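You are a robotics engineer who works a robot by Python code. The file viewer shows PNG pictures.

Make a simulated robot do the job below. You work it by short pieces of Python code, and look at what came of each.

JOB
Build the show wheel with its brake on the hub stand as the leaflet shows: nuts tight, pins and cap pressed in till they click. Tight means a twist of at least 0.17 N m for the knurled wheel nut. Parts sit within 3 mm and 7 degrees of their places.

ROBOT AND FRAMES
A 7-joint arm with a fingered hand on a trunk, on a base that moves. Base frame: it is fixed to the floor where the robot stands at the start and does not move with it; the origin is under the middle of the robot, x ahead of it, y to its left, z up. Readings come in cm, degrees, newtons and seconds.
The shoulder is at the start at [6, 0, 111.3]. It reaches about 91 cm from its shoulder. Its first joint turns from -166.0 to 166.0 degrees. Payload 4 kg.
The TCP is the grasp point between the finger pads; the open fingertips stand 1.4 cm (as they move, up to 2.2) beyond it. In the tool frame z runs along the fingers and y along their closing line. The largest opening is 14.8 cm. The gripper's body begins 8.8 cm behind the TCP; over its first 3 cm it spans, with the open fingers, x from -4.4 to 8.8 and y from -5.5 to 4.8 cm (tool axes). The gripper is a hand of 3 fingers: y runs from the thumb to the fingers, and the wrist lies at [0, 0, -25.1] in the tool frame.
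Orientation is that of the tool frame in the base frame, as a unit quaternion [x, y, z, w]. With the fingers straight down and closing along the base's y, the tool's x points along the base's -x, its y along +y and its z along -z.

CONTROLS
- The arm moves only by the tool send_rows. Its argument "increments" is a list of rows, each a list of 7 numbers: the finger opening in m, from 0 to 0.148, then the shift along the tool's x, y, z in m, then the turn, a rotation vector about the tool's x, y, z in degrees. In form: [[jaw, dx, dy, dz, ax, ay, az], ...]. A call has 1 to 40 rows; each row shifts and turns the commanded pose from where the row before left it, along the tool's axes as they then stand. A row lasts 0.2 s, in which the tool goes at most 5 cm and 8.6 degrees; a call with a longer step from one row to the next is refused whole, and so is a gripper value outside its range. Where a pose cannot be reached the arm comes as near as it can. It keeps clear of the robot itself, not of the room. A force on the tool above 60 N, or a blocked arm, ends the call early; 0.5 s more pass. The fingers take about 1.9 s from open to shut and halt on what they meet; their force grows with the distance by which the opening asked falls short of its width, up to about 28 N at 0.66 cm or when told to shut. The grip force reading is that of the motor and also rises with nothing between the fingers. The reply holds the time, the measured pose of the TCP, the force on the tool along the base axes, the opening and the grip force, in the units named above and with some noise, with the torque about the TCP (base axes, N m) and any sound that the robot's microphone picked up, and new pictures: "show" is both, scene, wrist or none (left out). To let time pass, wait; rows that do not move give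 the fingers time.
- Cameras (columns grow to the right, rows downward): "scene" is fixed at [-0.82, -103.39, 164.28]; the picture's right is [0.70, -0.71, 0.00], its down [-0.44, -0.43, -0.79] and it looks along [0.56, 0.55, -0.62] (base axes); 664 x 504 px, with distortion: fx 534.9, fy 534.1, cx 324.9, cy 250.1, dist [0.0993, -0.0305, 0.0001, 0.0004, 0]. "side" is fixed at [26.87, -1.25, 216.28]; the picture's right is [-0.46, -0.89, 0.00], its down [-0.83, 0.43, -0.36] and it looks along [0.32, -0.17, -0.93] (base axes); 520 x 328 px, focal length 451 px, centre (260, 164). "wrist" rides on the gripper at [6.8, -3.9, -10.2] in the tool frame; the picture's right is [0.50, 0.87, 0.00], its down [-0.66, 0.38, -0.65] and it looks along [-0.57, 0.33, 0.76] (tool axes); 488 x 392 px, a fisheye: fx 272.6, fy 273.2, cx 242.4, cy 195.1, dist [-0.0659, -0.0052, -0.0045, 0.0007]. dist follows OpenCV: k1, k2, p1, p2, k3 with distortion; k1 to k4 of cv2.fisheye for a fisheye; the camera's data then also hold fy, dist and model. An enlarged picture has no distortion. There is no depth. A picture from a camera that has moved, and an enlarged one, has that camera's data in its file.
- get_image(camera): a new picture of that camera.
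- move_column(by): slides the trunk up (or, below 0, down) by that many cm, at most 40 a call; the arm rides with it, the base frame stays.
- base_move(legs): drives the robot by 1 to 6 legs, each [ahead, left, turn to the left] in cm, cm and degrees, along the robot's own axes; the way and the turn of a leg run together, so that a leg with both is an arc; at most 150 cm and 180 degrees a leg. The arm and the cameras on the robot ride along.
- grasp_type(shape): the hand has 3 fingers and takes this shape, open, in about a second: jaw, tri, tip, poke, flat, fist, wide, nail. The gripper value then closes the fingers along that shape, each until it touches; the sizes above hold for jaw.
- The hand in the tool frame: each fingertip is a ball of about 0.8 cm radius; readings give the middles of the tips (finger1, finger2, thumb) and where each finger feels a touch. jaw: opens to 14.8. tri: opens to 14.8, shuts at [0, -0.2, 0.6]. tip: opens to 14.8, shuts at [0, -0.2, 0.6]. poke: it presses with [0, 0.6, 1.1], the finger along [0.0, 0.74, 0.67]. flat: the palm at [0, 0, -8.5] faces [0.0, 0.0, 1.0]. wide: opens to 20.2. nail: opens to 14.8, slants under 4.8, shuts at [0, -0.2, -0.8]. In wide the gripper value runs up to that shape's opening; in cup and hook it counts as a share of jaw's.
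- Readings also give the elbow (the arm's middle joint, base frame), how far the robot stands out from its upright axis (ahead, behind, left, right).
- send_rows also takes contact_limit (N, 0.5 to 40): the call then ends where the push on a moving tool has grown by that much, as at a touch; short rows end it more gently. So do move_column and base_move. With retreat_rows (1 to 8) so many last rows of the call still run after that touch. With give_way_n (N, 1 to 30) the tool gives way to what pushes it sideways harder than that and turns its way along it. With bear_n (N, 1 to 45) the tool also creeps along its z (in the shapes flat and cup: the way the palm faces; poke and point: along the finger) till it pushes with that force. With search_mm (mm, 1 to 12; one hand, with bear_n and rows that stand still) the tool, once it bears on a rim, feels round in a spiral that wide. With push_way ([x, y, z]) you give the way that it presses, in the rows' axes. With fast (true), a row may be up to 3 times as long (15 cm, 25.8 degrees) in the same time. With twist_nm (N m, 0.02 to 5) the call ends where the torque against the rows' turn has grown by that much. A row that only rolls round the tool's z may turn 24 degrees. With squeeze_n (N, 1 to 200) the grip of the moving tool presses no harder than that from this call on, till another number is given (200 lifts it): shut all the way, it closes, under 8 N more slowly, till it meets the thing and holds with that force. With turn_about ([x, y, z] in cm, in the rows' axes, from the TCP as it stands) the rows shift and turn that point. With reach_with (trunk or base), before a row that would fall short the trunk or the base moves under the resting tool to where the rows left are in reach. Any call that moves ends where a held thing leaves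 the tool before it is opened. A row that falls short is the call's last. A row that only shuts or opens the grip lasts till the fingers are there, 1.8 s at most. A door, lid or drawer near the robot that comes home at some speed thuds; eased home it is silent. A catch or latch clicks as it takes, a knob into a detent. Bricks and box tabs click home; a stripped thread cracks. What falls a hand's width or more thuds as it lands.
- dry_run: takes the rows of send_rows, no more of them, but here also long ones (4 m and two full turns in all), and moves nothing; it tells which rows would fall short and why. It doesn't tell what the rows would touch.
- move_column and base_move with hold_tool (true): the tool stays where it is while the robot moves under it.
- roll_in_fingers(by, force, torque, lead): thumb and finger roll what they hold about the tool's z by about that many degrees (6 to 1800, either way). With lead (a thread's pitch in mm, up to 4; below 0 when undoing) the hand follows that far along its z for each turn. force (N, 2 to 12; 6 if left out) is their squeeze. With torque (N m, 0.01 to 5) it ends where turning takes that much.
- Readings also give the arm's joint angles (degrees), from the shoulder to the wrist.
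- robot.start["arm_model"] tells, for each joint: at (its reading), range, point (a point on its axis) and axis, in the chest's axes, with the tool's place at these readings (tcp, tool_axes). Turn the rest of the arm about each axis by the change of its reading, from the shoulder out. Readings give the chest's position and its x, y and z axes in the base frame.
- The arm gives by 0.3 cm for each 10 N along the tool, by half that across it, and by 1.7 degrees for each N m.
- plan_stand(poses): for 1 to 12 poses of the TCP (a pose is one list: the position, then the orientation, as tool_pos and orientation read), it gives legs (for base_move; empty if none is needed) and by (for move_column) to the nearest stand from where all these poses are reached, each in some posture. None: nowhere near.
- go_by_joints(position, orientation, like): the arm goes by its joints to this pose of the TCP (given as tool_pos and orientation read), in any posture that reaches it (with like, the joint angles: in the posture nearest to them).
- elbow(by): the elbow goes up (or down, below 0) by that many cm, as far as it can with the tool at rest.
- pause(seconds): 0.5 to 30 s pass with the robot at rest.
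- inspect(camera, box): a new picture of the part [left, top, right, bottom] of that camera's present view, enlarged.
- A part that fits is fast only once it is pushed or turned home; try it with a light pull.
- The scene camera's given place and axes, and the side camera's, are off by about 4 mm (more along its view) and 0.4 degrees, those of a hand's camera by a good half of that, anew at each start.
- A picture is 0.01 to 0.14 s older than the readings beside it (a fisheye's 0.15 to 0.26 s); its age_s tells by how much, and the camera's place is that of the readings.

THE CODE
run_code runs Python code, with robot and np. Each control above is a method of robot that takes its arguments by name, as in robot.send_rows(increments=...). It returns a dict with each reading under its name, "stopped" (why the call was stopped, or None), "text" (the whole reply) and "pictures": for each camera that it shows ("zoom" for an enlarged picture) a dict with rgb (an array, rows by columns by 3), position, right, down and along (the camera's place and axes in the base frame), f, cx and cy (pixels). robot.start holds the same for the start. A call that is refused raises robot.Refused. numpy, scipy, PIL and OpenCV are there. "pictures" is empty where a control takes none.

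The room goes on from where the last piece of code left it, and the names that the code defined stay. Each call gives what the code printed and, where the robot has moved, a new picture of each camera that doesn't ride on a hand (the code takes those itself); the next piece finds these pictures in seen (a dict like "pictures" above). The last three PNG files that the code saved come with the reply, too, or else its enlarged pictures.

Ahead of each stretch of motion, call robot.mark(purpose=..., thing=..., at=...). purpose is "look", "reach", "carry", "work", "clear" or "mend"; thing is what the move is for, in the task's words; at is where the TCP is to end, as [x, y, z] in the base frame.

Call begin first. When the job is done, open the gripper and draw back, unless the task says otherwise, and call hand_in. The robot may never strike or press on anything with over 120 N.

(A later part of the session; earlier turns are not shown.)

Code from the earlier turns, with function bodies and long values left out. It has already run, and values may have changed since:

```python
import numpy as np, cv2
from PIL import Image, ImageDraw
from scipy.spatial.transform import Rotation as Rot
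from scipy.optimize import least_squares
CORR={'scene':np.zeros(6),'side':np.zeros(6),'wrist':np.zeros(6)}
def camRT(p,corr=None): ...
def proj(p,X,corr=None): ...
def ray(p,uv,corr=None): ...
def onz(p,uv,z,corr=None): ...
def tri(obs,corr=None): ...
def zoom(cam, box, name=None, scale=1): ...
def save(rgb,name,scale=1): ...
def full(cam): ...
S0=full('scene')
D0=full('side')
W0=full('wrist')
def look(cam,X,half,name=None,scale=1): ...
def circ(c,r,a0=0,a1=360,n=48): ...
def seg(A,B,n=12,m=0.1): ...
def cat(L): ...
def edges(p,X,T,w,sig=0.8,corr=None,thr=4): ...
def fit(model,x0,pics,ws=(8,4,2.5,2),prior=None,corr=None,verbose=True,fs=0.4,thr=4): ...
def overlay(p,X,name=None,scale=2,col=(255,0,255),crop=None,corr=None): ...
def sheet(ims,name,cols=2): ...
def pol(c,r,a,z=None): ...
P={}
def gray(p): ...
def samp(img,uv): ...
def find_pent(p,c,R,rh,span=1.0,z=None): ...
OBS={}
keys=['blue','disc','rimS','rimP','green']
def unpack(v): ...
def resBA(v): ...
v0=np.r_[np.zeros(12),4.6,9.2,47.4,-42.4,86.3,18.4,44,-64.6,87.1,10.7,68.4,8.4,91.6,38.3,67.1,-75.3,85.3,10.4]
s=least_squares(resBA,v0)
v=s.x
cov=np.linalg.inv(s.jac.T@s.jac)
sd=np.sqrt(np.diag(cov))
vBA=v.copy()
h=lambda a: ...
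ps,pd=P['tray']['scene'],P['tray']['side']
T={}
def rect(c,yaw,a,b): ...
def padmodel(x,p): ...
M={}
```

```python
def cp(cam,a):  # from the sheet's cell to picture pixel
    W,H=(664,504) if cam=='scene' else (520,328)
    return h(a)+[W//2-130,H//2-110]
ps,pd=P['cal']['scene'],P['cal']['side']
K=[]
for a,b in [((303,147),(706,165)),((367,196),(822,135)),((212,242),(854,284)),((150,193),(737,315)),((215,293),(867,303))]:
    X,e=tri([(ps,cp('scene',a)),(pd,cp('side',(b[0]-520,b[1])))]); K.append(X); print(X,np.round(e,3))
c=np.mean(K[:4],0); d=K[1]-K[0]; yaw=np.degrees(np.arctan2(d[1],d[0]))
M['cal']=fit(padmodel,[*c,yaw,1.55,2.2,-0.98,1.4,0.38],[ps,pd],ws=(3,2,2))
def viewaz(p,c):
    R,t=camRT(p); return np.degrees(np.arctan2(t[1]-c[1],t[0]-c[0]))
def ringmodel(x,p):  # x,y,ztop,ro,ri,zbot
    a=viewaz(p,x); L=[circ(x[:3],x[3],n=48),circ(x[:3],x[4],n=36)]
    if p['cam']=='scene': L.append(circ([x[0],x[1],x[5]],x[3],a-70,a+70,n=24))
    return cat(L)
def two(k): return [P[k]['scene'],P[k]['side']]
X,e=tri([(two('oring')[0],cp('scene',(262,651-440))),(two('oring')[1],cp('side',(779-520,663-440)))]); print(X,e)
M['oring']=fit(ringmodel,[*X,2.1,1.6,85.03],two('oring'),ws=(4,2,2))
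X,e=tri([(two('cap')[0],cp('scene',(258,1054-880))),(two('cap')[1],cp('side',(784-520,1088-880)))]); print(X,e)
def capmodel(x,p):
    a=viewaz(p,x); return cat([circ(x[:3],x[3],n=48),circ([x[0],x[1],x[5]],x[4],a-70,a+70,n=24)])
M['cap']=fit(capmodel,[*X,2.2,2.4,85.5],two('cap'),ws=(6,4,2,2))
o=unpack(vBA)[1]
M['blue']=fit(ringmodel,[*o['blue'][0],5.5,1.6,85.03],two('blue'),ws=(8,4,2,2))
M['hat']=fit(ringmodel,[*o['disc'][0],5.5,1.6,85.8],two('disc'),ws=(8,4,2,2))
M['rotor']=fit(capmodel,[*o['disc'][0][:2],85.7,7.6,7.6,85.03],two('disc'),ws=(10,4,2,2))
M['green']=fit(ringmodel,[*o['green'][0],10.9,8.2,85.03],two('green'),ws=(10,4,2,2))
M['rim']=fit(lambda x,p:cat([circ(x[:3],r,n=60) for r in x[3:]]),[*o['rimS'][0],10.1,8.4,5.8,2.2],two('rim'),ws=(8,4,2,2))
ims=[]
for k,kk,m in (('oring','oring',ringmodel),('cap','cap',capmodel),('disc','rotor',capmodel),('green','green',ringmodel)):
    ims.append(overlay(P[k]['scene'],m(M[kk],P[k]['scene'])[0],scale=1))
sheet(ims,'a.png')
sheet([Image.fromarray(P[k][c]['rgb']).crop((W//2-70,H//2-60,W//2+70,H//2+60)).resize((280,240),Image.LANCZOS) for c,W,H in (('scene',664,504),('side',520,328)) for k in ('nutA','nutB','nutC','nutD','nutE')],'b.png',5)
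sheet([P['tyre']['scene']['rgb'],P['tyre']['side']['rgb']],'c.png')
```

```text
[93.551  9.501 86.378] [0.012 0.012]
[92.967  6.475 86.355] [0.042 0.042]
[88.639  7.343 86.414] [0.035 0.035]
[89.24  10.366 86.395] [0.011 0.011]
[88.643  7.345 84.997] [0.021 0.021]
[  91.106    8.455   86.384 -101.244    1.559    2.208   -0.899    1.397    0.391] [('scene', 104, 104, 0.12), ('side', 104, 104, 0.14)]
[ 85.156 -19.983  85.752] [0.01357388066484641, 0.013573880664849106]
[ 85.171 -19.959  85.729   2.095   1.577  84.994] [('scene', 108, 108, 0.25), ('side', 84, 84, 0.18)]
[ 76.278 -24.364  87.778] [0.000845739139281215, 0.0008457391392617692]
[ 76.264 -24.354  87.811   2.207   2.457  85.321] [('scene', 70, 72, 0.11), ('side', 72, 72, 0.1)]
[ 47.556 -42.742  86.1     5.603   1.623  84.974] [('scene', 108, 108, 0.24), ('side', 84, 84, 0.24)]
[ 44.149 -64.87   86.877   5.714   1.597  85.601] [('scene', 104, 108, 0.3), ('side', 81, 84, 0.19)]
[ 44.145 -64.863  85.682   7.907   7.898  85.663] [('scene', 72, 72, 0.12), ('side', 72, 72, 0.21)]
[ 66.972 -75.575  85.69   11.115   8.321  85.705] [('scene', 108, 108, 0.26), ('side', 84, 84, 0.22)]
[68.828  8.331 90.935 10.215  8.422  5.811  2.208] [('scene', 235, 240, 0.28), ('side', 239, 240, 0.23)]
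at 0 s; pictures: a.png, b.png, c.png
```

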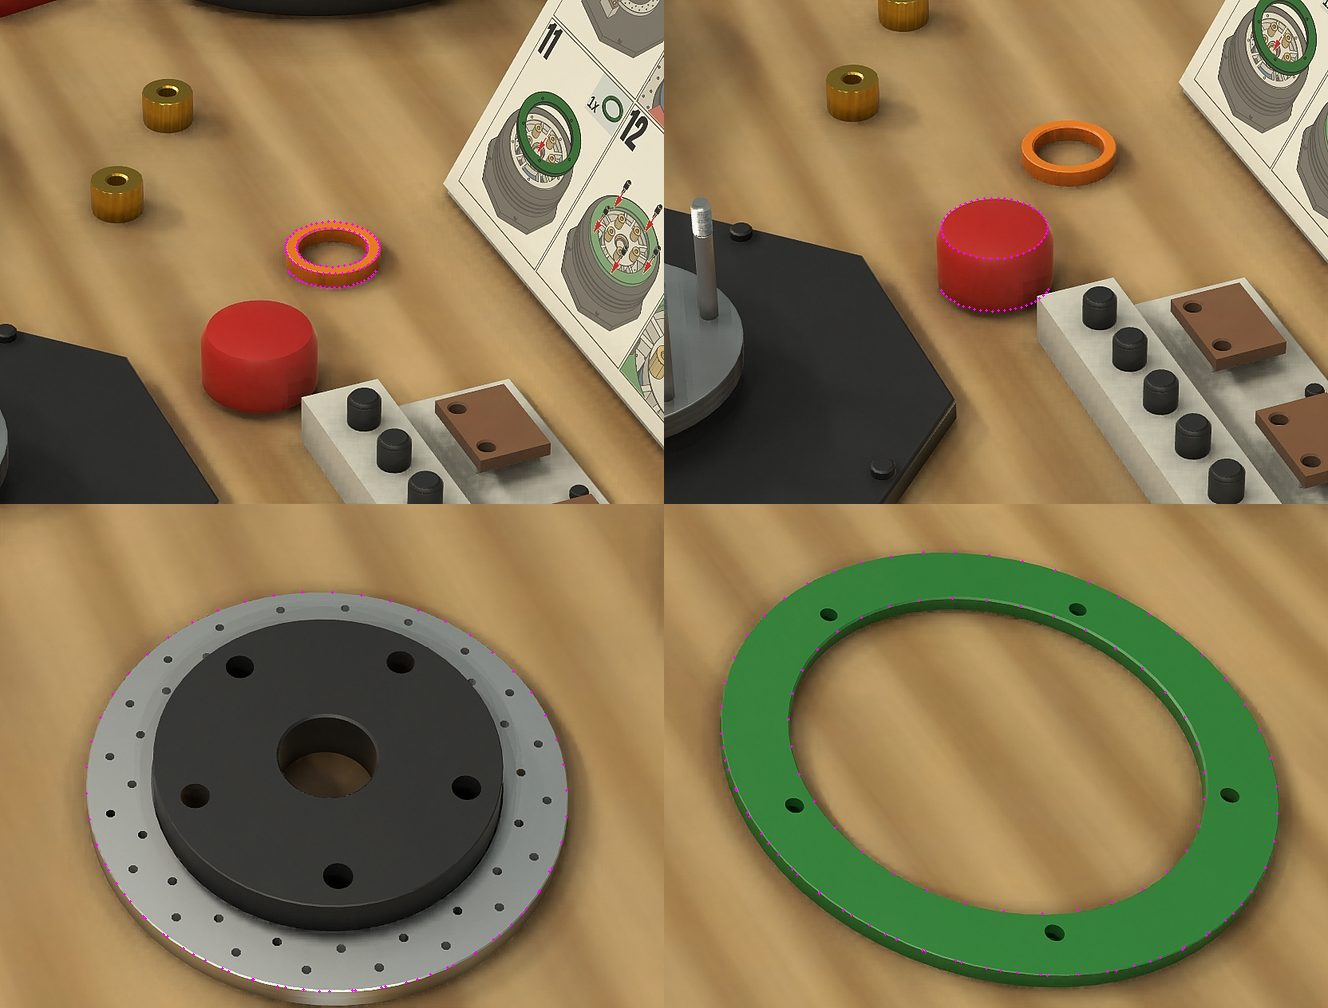

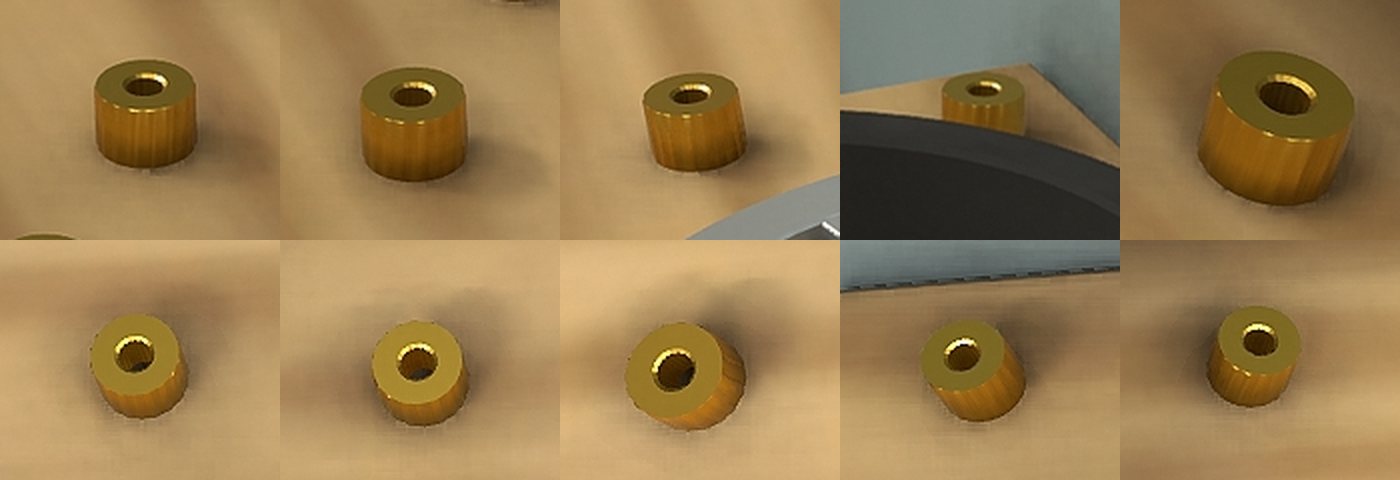

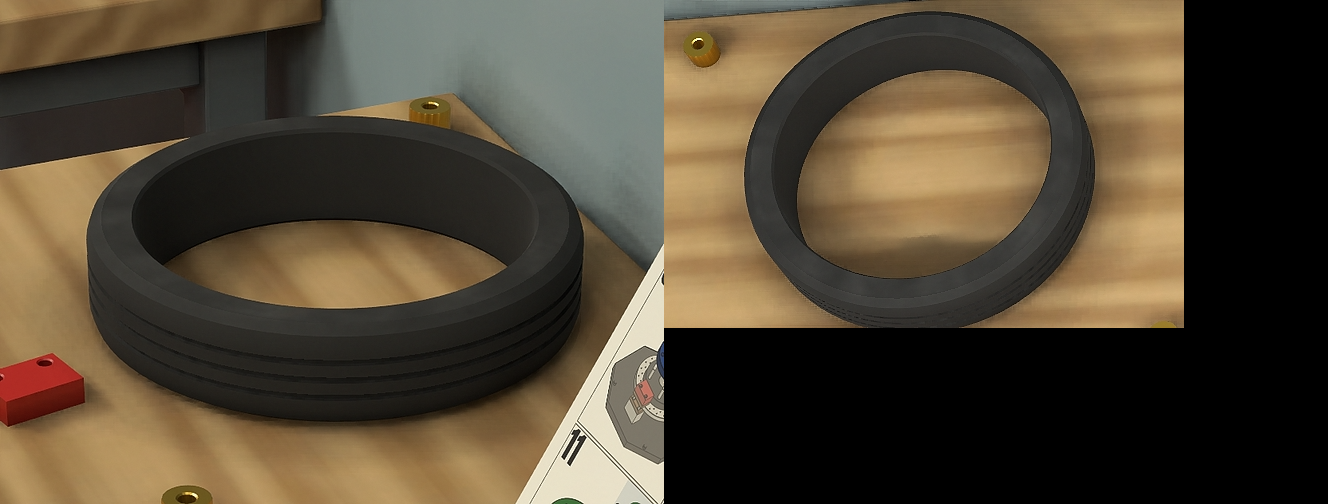

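```python
def cp2(cam,a,i):
    W,H=(664,504) if cam=='scene' else (520,328)
    return h((a[0]-280*i,a[1]-(0 if cam=='scene' else 240)))+[W//2-70,H//2-60]
def nutmodel(x,p):
    a=viewaz(p,x); return cat([circ(x[:3],x[3],n=36),circ(x[:3],x[4],n=20)])
for i,(k,a,b) in enumerate([('nutA',(145,85),(134,354)),('nutB',(414,94),(417,361)),('nutC',(690,95),(674,371)),('nutD',(982,90),(962,354)),('nutE',(1285,94),(1260,340))]):
    X,e=tri([(P[k]['scene'],cp2('scene',a,i)),(P[k]['side'],cp2('side',b,i))]); print(k,X,np.round(e,3))
    M[k]=fit(nutmodel,[*X,1.15,0.5],two(k),ws=(2.5,2))
def tyremodel(x,p):
    a=viewaz(p,x)
    return cat([circ(x[:3],x[3],a-60,a+60,n=30),circ([x[0],x[1],85.0+0.2],x[4],a+130,a+230,n=30),circ([x[0],x[1],x[2]-0.4],x[5],a+120,a+240,n=30)])
M['tyre']=fit(tyremodel,[108.5,4.4,90.3,10.5,10.3,12.5],two('tyre'),ws=(15,8,4,2))
sheet([overlay(p,tyremodel(M['tyre'],p)[0],scale=1.5) for p in two('tyre')],'a.png')
# hub
ps,pd=two('hub')
def hubmodel(x,p):
    L=[circ(pol([x[0],x[1],x[2]],x[3],x[4]+72*i),x[5],n=14) for i in range(5)]
    L.append(circ([x[0],x[1],x[6]],x[7],n=40)); L.append(circ([x[0],x[1],x[8]],x[9],n=80))
    return cat(L)
M['hub']=fit(hubmodel,[58.644,-20.022,94.39,4.61,-22.6,0.28,92.86,1.3,88.9,5.8],[ps,pd],ws=(6,3,2,2))
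sheet([overlay(p,hubmodel(M['hub'],p)[0],scale=1.5) for p in two('hub')],'b.png')
for n,uv in [('tFL',(44.5,278.5)),('tFR',(491,240)),('tBR',(438,43)),('tBL',(60,71))]: print(n,onz(D0,uv,85.0))
for n,a,b in [('leaf TL',(401.5,93.5),(203.5,27)),('leaf TR',(508,173),(351.5,16)),('leaf BR',(425.5,289),(344,107)),('leaf BL',(344.5,193),(214.5,117))]:
    print(n,*tri([(S0,a),(D0,b)]))
```

```text
nutA [88.368 -5.886 86.547] [0.004 0.004]
[88.344 -5.883 86.581  1.165  0.513] [('scene', 54, 56, 0.18), ('side', 56, 56, 0.16)]
nutB [81.379 -9.977 86.569] [0.005 0.005]
[81.352 -9.956 86.579  1.165  0.515] [('scene', 53, 56, 0.15), ('side', 55, 56, 0.15)]
nutC [74.871 31.907 86.547] [0.012 0.012]
[74.88  31.901 86.587  1.168  0.509] [('scene', 54, 56, 0.17), ('side', 55, 56, 0.21)]
nutD [128.473  16.313  86.589] [0.031 0.031]
[128.448  16.297  86.614   1.165   0.47 ] [('scene', 55, 56, 0.29), ('side', 56, 56, 0.3)]
nutE [ 88.703 -73.925  86.58 ] [0.002 0.002]
[ 88.739 -73.928  86.552   1.159   0.52 ] [('scene', 53, 56, 0.13), ('side', 55, 56, 0.15)]
[108.995   4.727  90.357  10.405  10.292  12.64 ] [('scene', 76, 90, 1.05), ('side', 90, 90, 0.09)]
[ 58.635 -20.015  94.383   4.62  -22.661   0.285  92.889   1.26   88.929   5.701] [('scene', 158, 190, 0.28), ('side', 188, 190, 0.26)]
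tFL [69.338 45.682 85.   ]
tFR [ 18.808 -73.661  85.   ]
tBR [  82.58  -100.909   85.   ]
tBL [133.294  19.386  85.   ]
leaf TL [106.891 -25.434 111.241] [0.040581620427986013, 0.04058162042801329]
leaf TR [ 90.509 -64.542 111.049] [0.1895111352084636, 0.18951113520848373]
leaf BR [ 76.487 -58.652  85.44 ] [0.22778295774631985, 0.22778295774632018]
leaf BL [ 93.027 -19.508  85.337] [0.18043520782111516, 0.18043520782108763]
at 0 s; pictures: a.png, b.png
```

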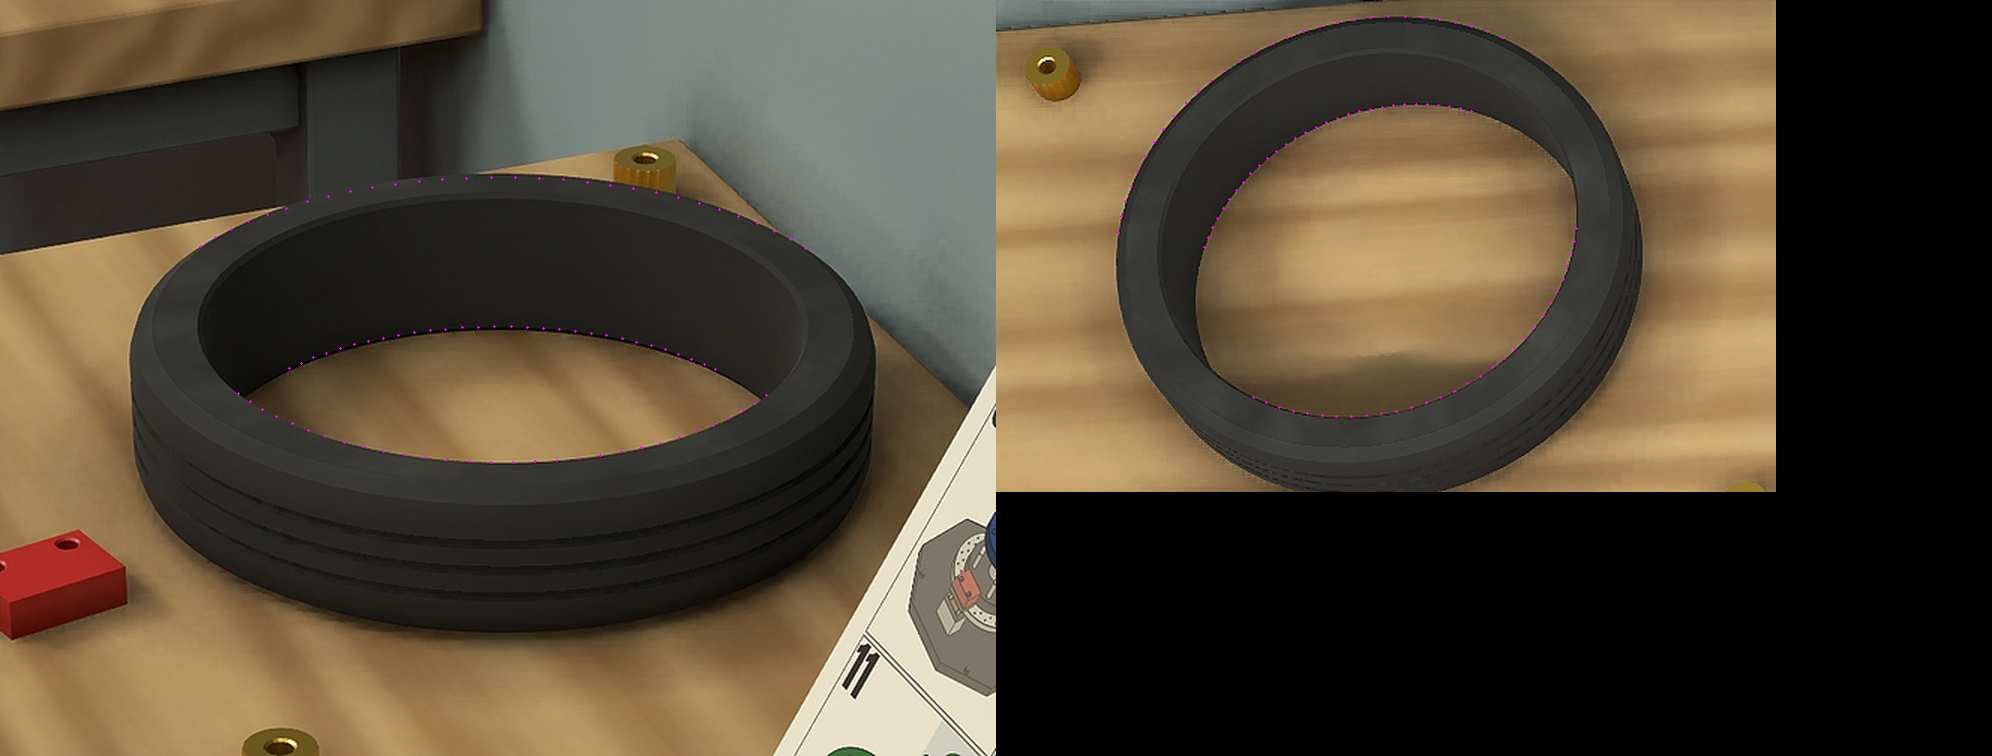

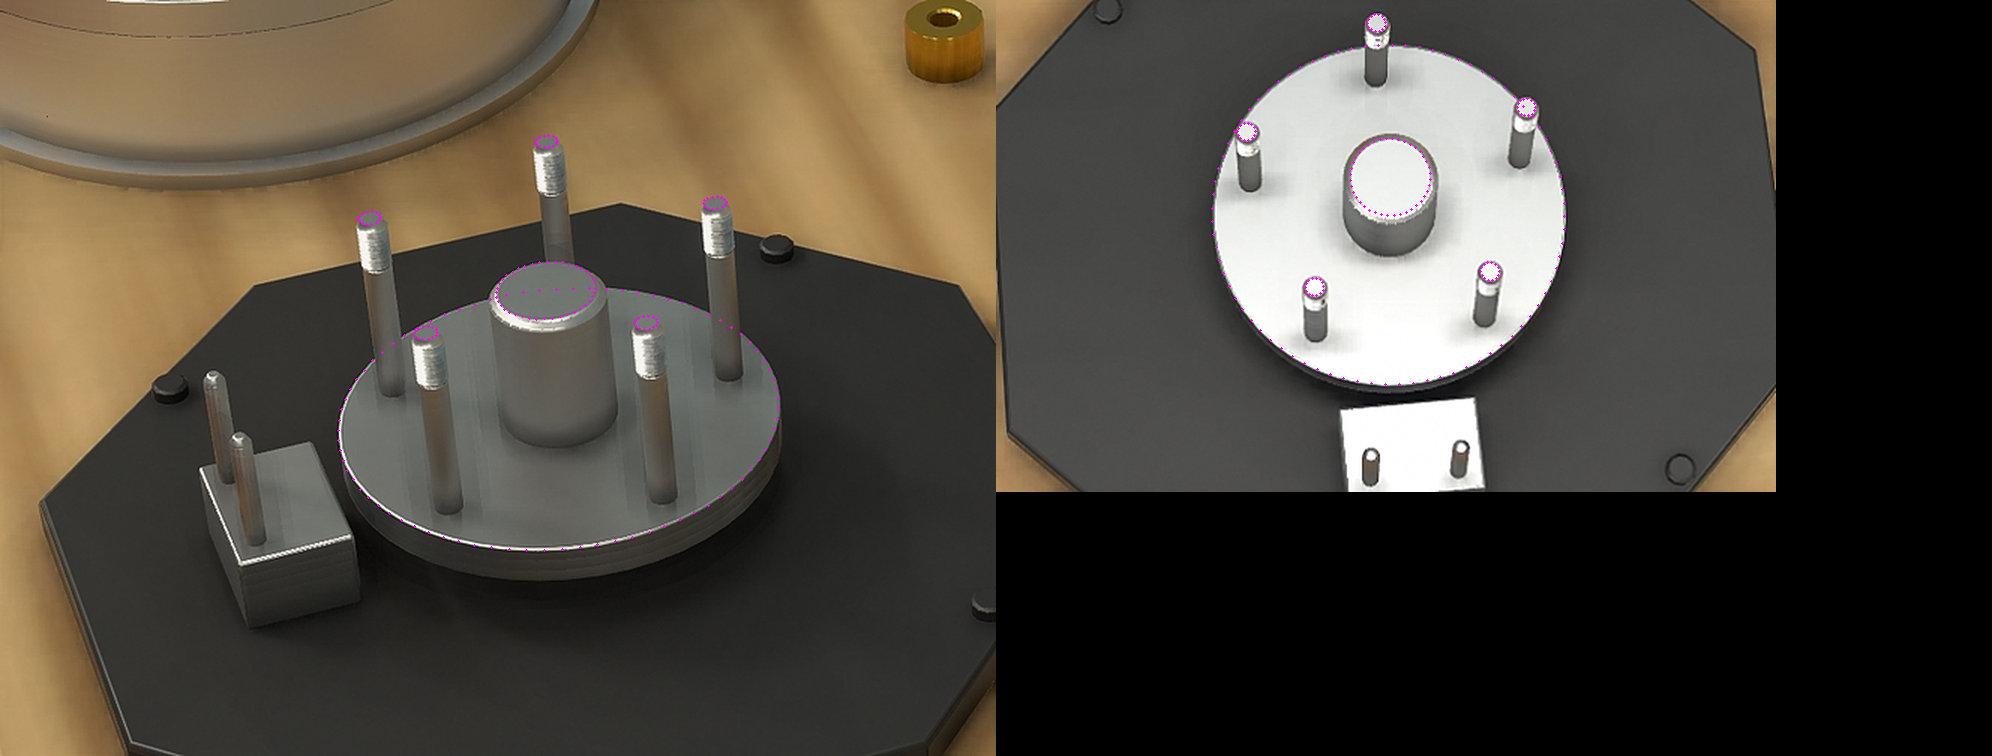

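```python
src3=r'''
TH=np.radians(-22.7); U=np.array([np.cos(TH),np.sin(TH),0]); Wv=np.array([-np.sin(TH),np.cos(TH),0]); Z=np.array([0,0,1.])
def uw(X): return np.array([X[0]*U[0]+X[1]*U[1],X[0]*Wv[0]+X[1]*Wv[1]])
def xy(u,w,z=0): return U*u+Wv*w+Z*z
def Rdown(yaw,tilt=0,taz=0):
    """yaw about the vertical; the fingers lean by tilt toward the azimuth taz"""
    R=Rot.from_euler('z',yaw,degrees=True)*Rot.from_matrix(np.diag([-1.,1,-1]))
    if tilt: R=Rot.from_rotvec(np.radians(tilt)*np.array([np.sin(np.radians(taz)),-np.cos(np.radians(taz)),0]))*R
    return R
def pose(X,R): return [float(a) for a in X]+[float(a) for a in R.as_quat()]
def yawof(R):
    m=R.as_matrix(); return np.degrees(np.arctan2(m[1,1]-m[0,0]*-0+0,m[0,1]))-90
'''
exec(src3); open('/workdir/lib3.py','w').write(src3)
for k in M: print(k,uw(M[k]).round(1),M[k][:4].round(2))
def ps_(L):
    r=robot.plan_stand(poses=L); return r['text']
hubp=[pose([58.6,-20,95],Rdown(0))]
print(ps_([pose([*M['nutD'][:2],86.5],Rdown(0))]))
print(ps_([pose([*M['nutE'][:2],86.5],Rdown(0))]))
print(ps_([pose([*M['nutD'][:2],86.5],Rdown(0,30,-10))]))
print(ps_([pose([*M['nutE'][:2],86.5],Rdown(0,30,-30))]))
print(ps_(hubp+[pose([*M['padL'][:2],88],Rdown(0)),pose([*M['disc'if 0 else 'hat'][:2],88],Rdown(0)),pose([*M['cal'][:2],88],Rdown(0))]))
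a=zoom('scene',[0,50,200,504],'a.png',1.5)
b=zoom('side',[330,210,520,328],'b.png',2)
c=zoom('wrist',[250,0,488,300],'c.png',2)
```

```text
padL [86.4 -1.8] [ 79.02 -35.02  87.14 -22.51]
padR [86.4 -9.8] [ 75.93 -42.43  87.14 -22.64]
cal [80.8 43. ] [  91.11    8.46   86.38 -101.24]
oring [86.3 14.5] [ 85.17 -19.96  85.73   2.1 ]
cap [79.8  7. ] [ 76.26 -24.35  87.81   2.21]
blue [ 60.4 -21.1] [ 47.56 -42.74  86.1    5.6 ]
hat [ 65.8 -42.8] [ 44.15 -64.87  86.88   5.71]
rotor [ 65.8 -42.8] [ 44.15 -64.86  85.68   7.91]
green [ 90.9 -43.9] [ 66.97 -75.58  85.69  11.12]
rim [60.3 34.2] [68.83  8.33 90.93 10.22]
nutA [83.8 28.7] [88.34 -5.88 86.58  1.16]
nutB [78.9 22.2] [81.35 -9.96 86.58  1.17]
nutC [56.8 58.3] [74.88 31.9  86.59  1.17]
nutD [112.2  64.6] [128.45  16.3   86.61   1.16]
nutE [110.4 -34. ] [ 88.74 -73.93  86.55   1.16]
tyre [98.7 46.4] [108.99   4.73  90.36  10.4 ]
hub [61.8  4.2] [ 58.64 -20.02  94.38   4.62]
legs: None
by: None
legs: [[37.5, -37.5, 0.0]]
by: -20.0
legs: [[52.5, 15.0, 0.0]]
by: -20.0
legs: [[37.5, -37.5, 0.0]]
by: -20.0
legs: [[37.5, -15.0, 0.0]]
by: -20.0
at 0 s; pictures: scene, side, a.png, b.png, c.png
```

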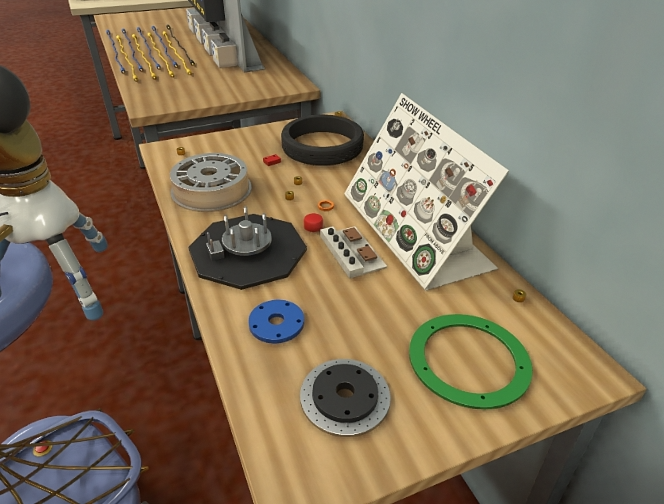

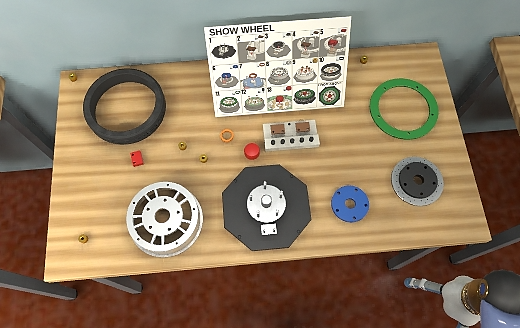

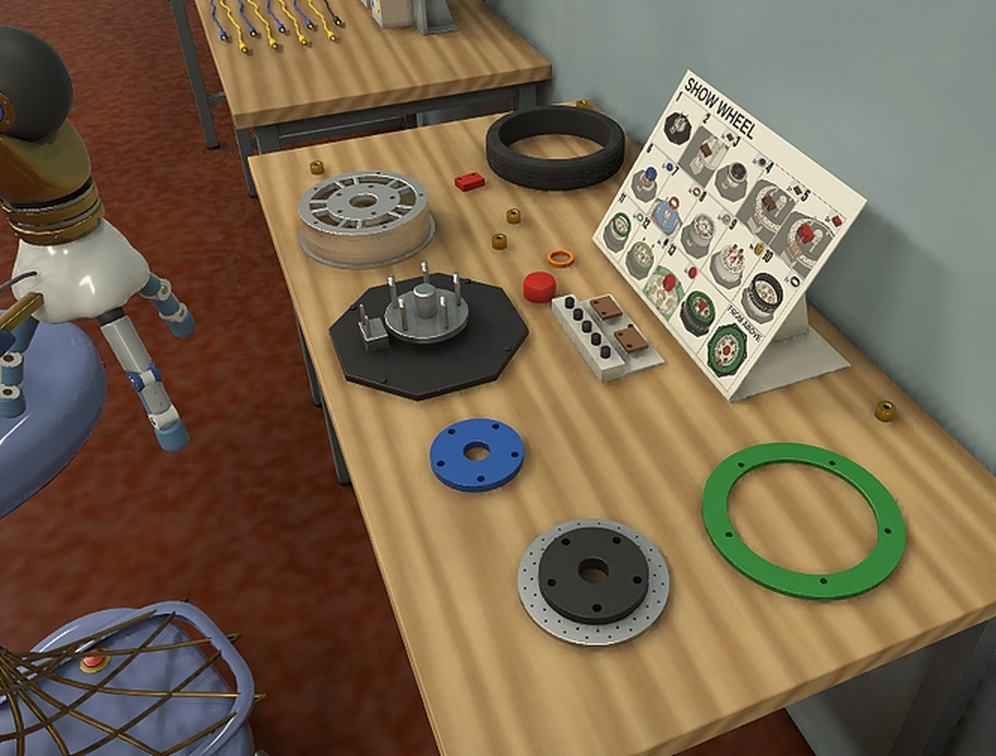

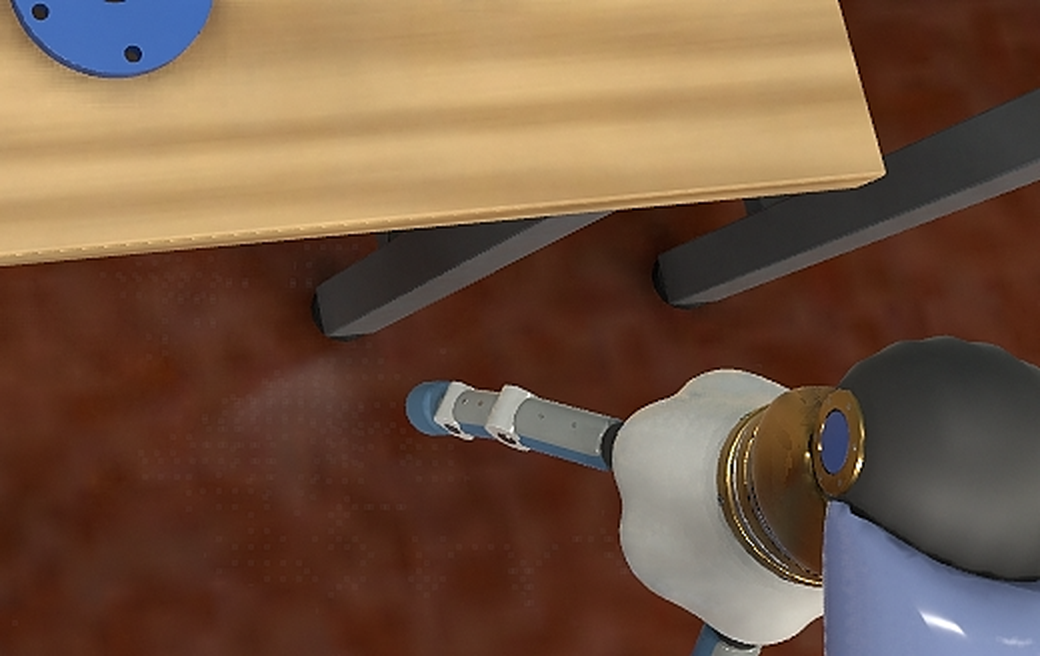

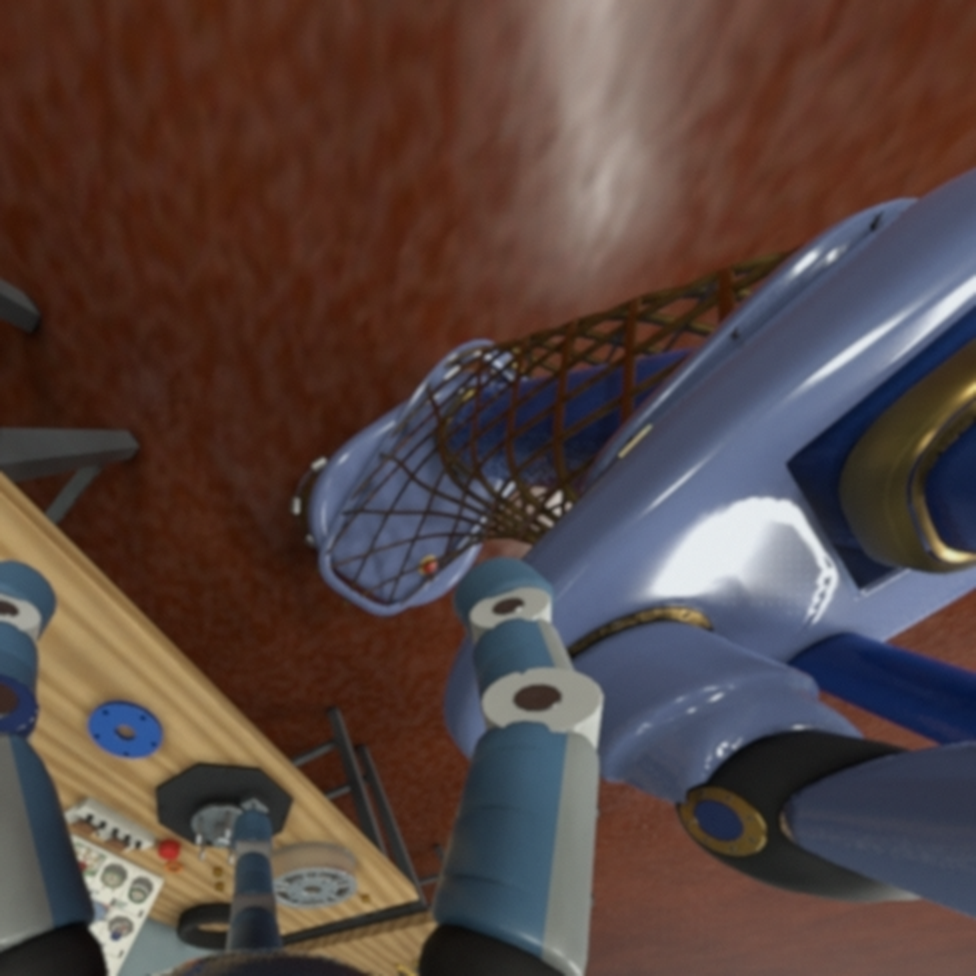

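```python
for uv in [(52,282),(40,255),(45,305),(20,335),(0,350)]:
    print(uv,[onz(S0,uv,z).round(1) for z in (80,90,100)])
for uv in [(146,468),(120,425),(85,412),(138,495),(41,449)]:
    print(uv,[onz(S0,uv,z).round(1) for z in (10,20,30)])
print('estop',tri([(S0,(41,449)),(W0,(365.5,84))]))
# wrist silhouette of the chest
for uv in [(768,350),(775,290),(800,425),(790,240),(830,170),(900,50)]:
    print(uv,[onz(W0,h(uv),z).round(1) for z in (80,90,100)])
a=zoom('scene',[0,225,160,504],'a.png',1.5)
b=zoom('wrist',[360,60,488,260],'b.png',2)
print(robot.dry_run(increments=[[0.1,-0.3,0.1,0.1,0,0,0]]))
```

```text
(52, 282) [array([23.2,  7.6, 80. ]), array([20.4, -5.6, 90. ]), array([ 17.5, -18.8, 100. ])]
(40, 255) [array([25.6, 19.4, 80. ]), array([22.5,  4.8, 90. ]), array([ 19.4,  -9.8, 100. ])]
(45, 305) [array([18.8,  1.2, 80. ]), array([ 16.5, -11.2,  90. ]), array([ 14.2, -23.6, 100. ])]
(20, 335) [array([11.6, -4. , 80. ]), array([ 10.2, -15.8,  90. ]), array([  8.7, -27.6, 100. ])]
(0, 350) [array([ 7.4, -5.3, 80. ]), array([  6.4, -17. ,  90. ]), array([  5.4, -28.6, 100. ])]
(146, 468) [array([25.9, -2.9, 10. ]), array([24.2, -9.5, 20. ]), array([ 22.4, -16. ,  30. ])]
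(120, 425) [array([27.8, 16.2, 10. ]), array([26. ,  8.4, 20. ]), array([24.1,  0.7, 30. ])]
(85, 412) [array([22.5, 28.9, 10. ]), array([21. , 20.3, 20. ]), array([19.5, 11.7, 30. ])]
(138, 495) [array([20.1, -8.6, 10. ]), array([ 18.7, -14.8,  20. ]), array([ 17.4, -20.9,  30. ])]
(41, 449) [array([ 7.3, 25.9, 10. ]), array([ 6.8, 17.5, 20. ]), array([ 6.3,  9.1, 30. ])]
estop (array([ 6.477, 15.283, 22.711]), [0.1632748765008719, 0.16327487650087477])
(768, 350) [array([20.3,  2. , 80. ]), array([17.5, -8. , 90. ]), array([ 14.8, -17.9, 100. ])]
(775, 290) [array([14.1, -3.6, 80. ]), array([ 12.7, -12.3,  90. ]), array([ 11.4, -21. , 100. ])]
(800, 425) [array([25.9, 17.3, 80. ]), array([22.,  4., 90.]), array([ 18. ,  -9.3, 100. ])]
(790, 240) [array([ 8.6, -6.5, 80. ]), array([  8.5, -14.6,  90. ]), array([  8.3, -22.7, 100. ])]
(830, 170) [array([-0.6, -8.1, 80. ]), array([  1.3, -15.8,  90. ]), array([  3.1, -23.6, 100. ])]
(900, 50) [array([-20. ,  -9.5,  80. ]), array([-13.9, -16.9,  90. ]), array([ -7.8, -24.3, 100. ])]
{'stopped': None, 'text': 'every row is in reach\nfingertips at the last pose, as now bent (base frame): [[37.6, -25.5, 104.9], [51.8, -25.5, 104.9], [44.7, -37.8, 104.9]]', 'every row is in reach': '', 'fingertips at the last pose, as now bent (base frame)': [[37.6, -25.5, 104.9], [51.8, -25.5, 104.9], [44.7, -37.8, 104.9]], 'pictures': {}}
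at 0 s; pictures: scene, side, a.png, b.png
```

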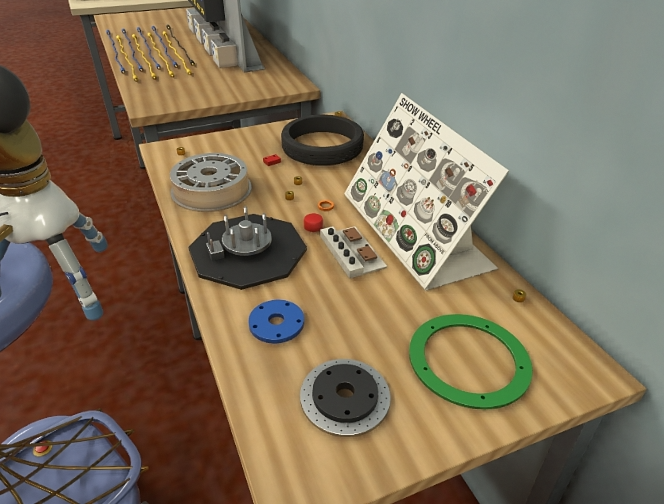

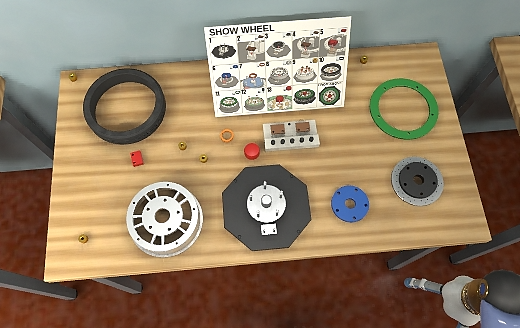

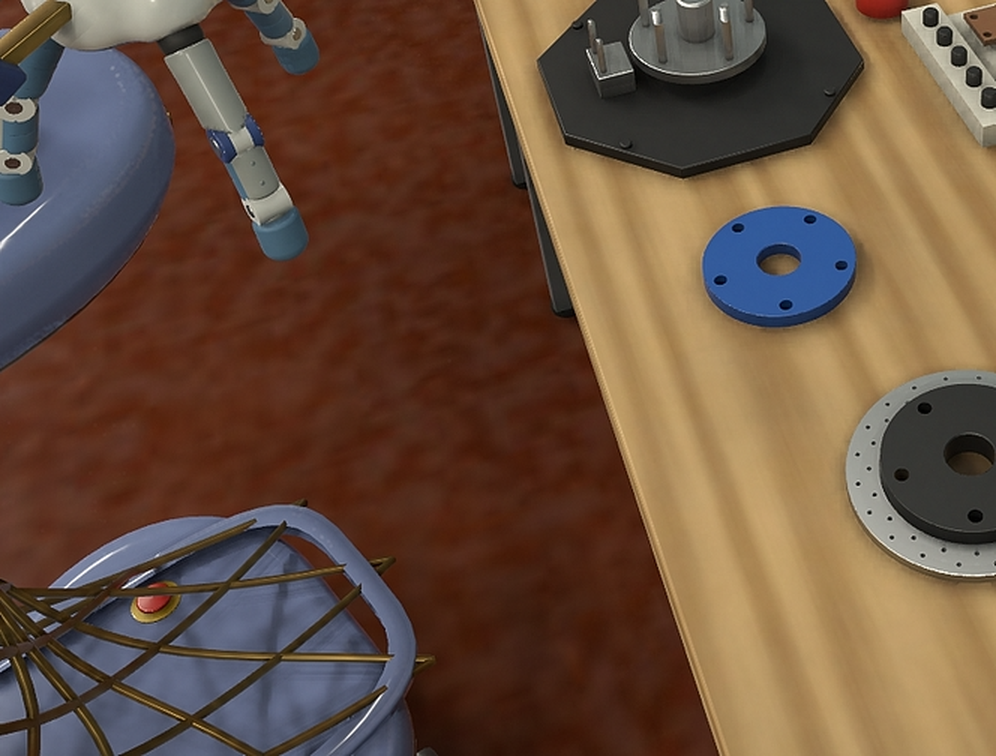

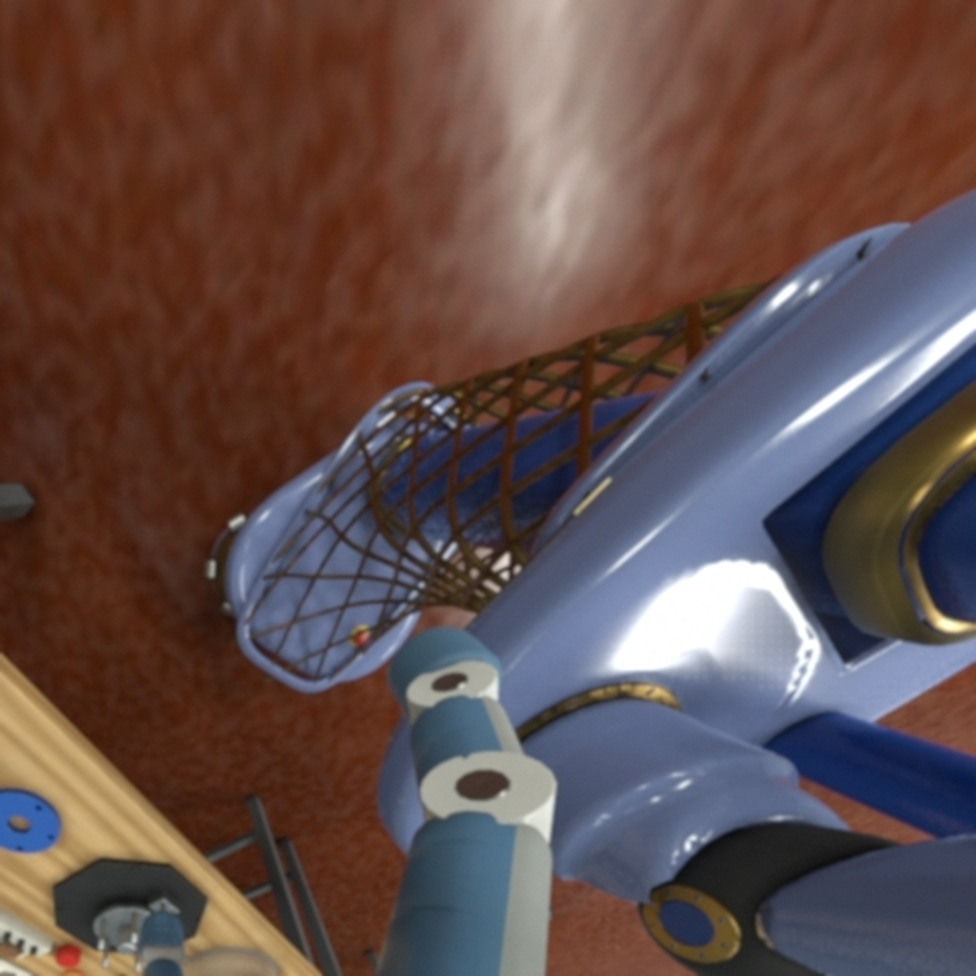

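```python
for i in range(4):
    r=robot.get_image(camera='wrist'); p=r['pictures']['wrist']; print([k for k in r if k not in('pictures',)],p['position'],p['right'],p['along'])
print(r['text'])
p=look('wrist',M['blue'][:3],7,'a.png',2); print({k:(v if k!='rgb' else v.shape) for k,v in p.items()})
p2=look('wrist',[58.6,-20,88],14,'b.png',2)
p3=zoom('wrist',[205,245,290,330],'c.png',2)
```

```text
['stopped', 'text', 'taken'] [  7.89 -43.44 125.7 ] [-0.499  0.866 -0.   ] [ 0.567  0.327 -0.756]
['stopped', 'text', 'taken'] [  7.89 -43.44 125.7 ] [-0.499  0.866 -0.   ] [ 0.567  0.327 -0.756]
['stopped', 'text', 'taken'] [  7.89 -43.44 125.7 ] [-0.499  0.866 -0.   ] [ 0.567  0.327 -0.756]
['stopped', 'text', 'taken'] [  7.89 -43.44 125.7 ] [-0.499  0.866 -0.   ] [ 0.567  0.327 -0.756]
taken
{'position': array([  7.89, -43.44, 125.7 ]), 'right': array([-0.499,  0.866, -0.   ]), 'down': array([0.655, 0.378, 0.654]), 'along': array([ 0.567,  0.327, -0.756]), 'f': 1307.4, 'cx': 742.8, 'cy': 233.4, 'age_s': 0.218, 'rgb': (488, 488, 3), 'cam': 'wrist'}
at 0 s; pictures: a.png, b.png, c.png
```

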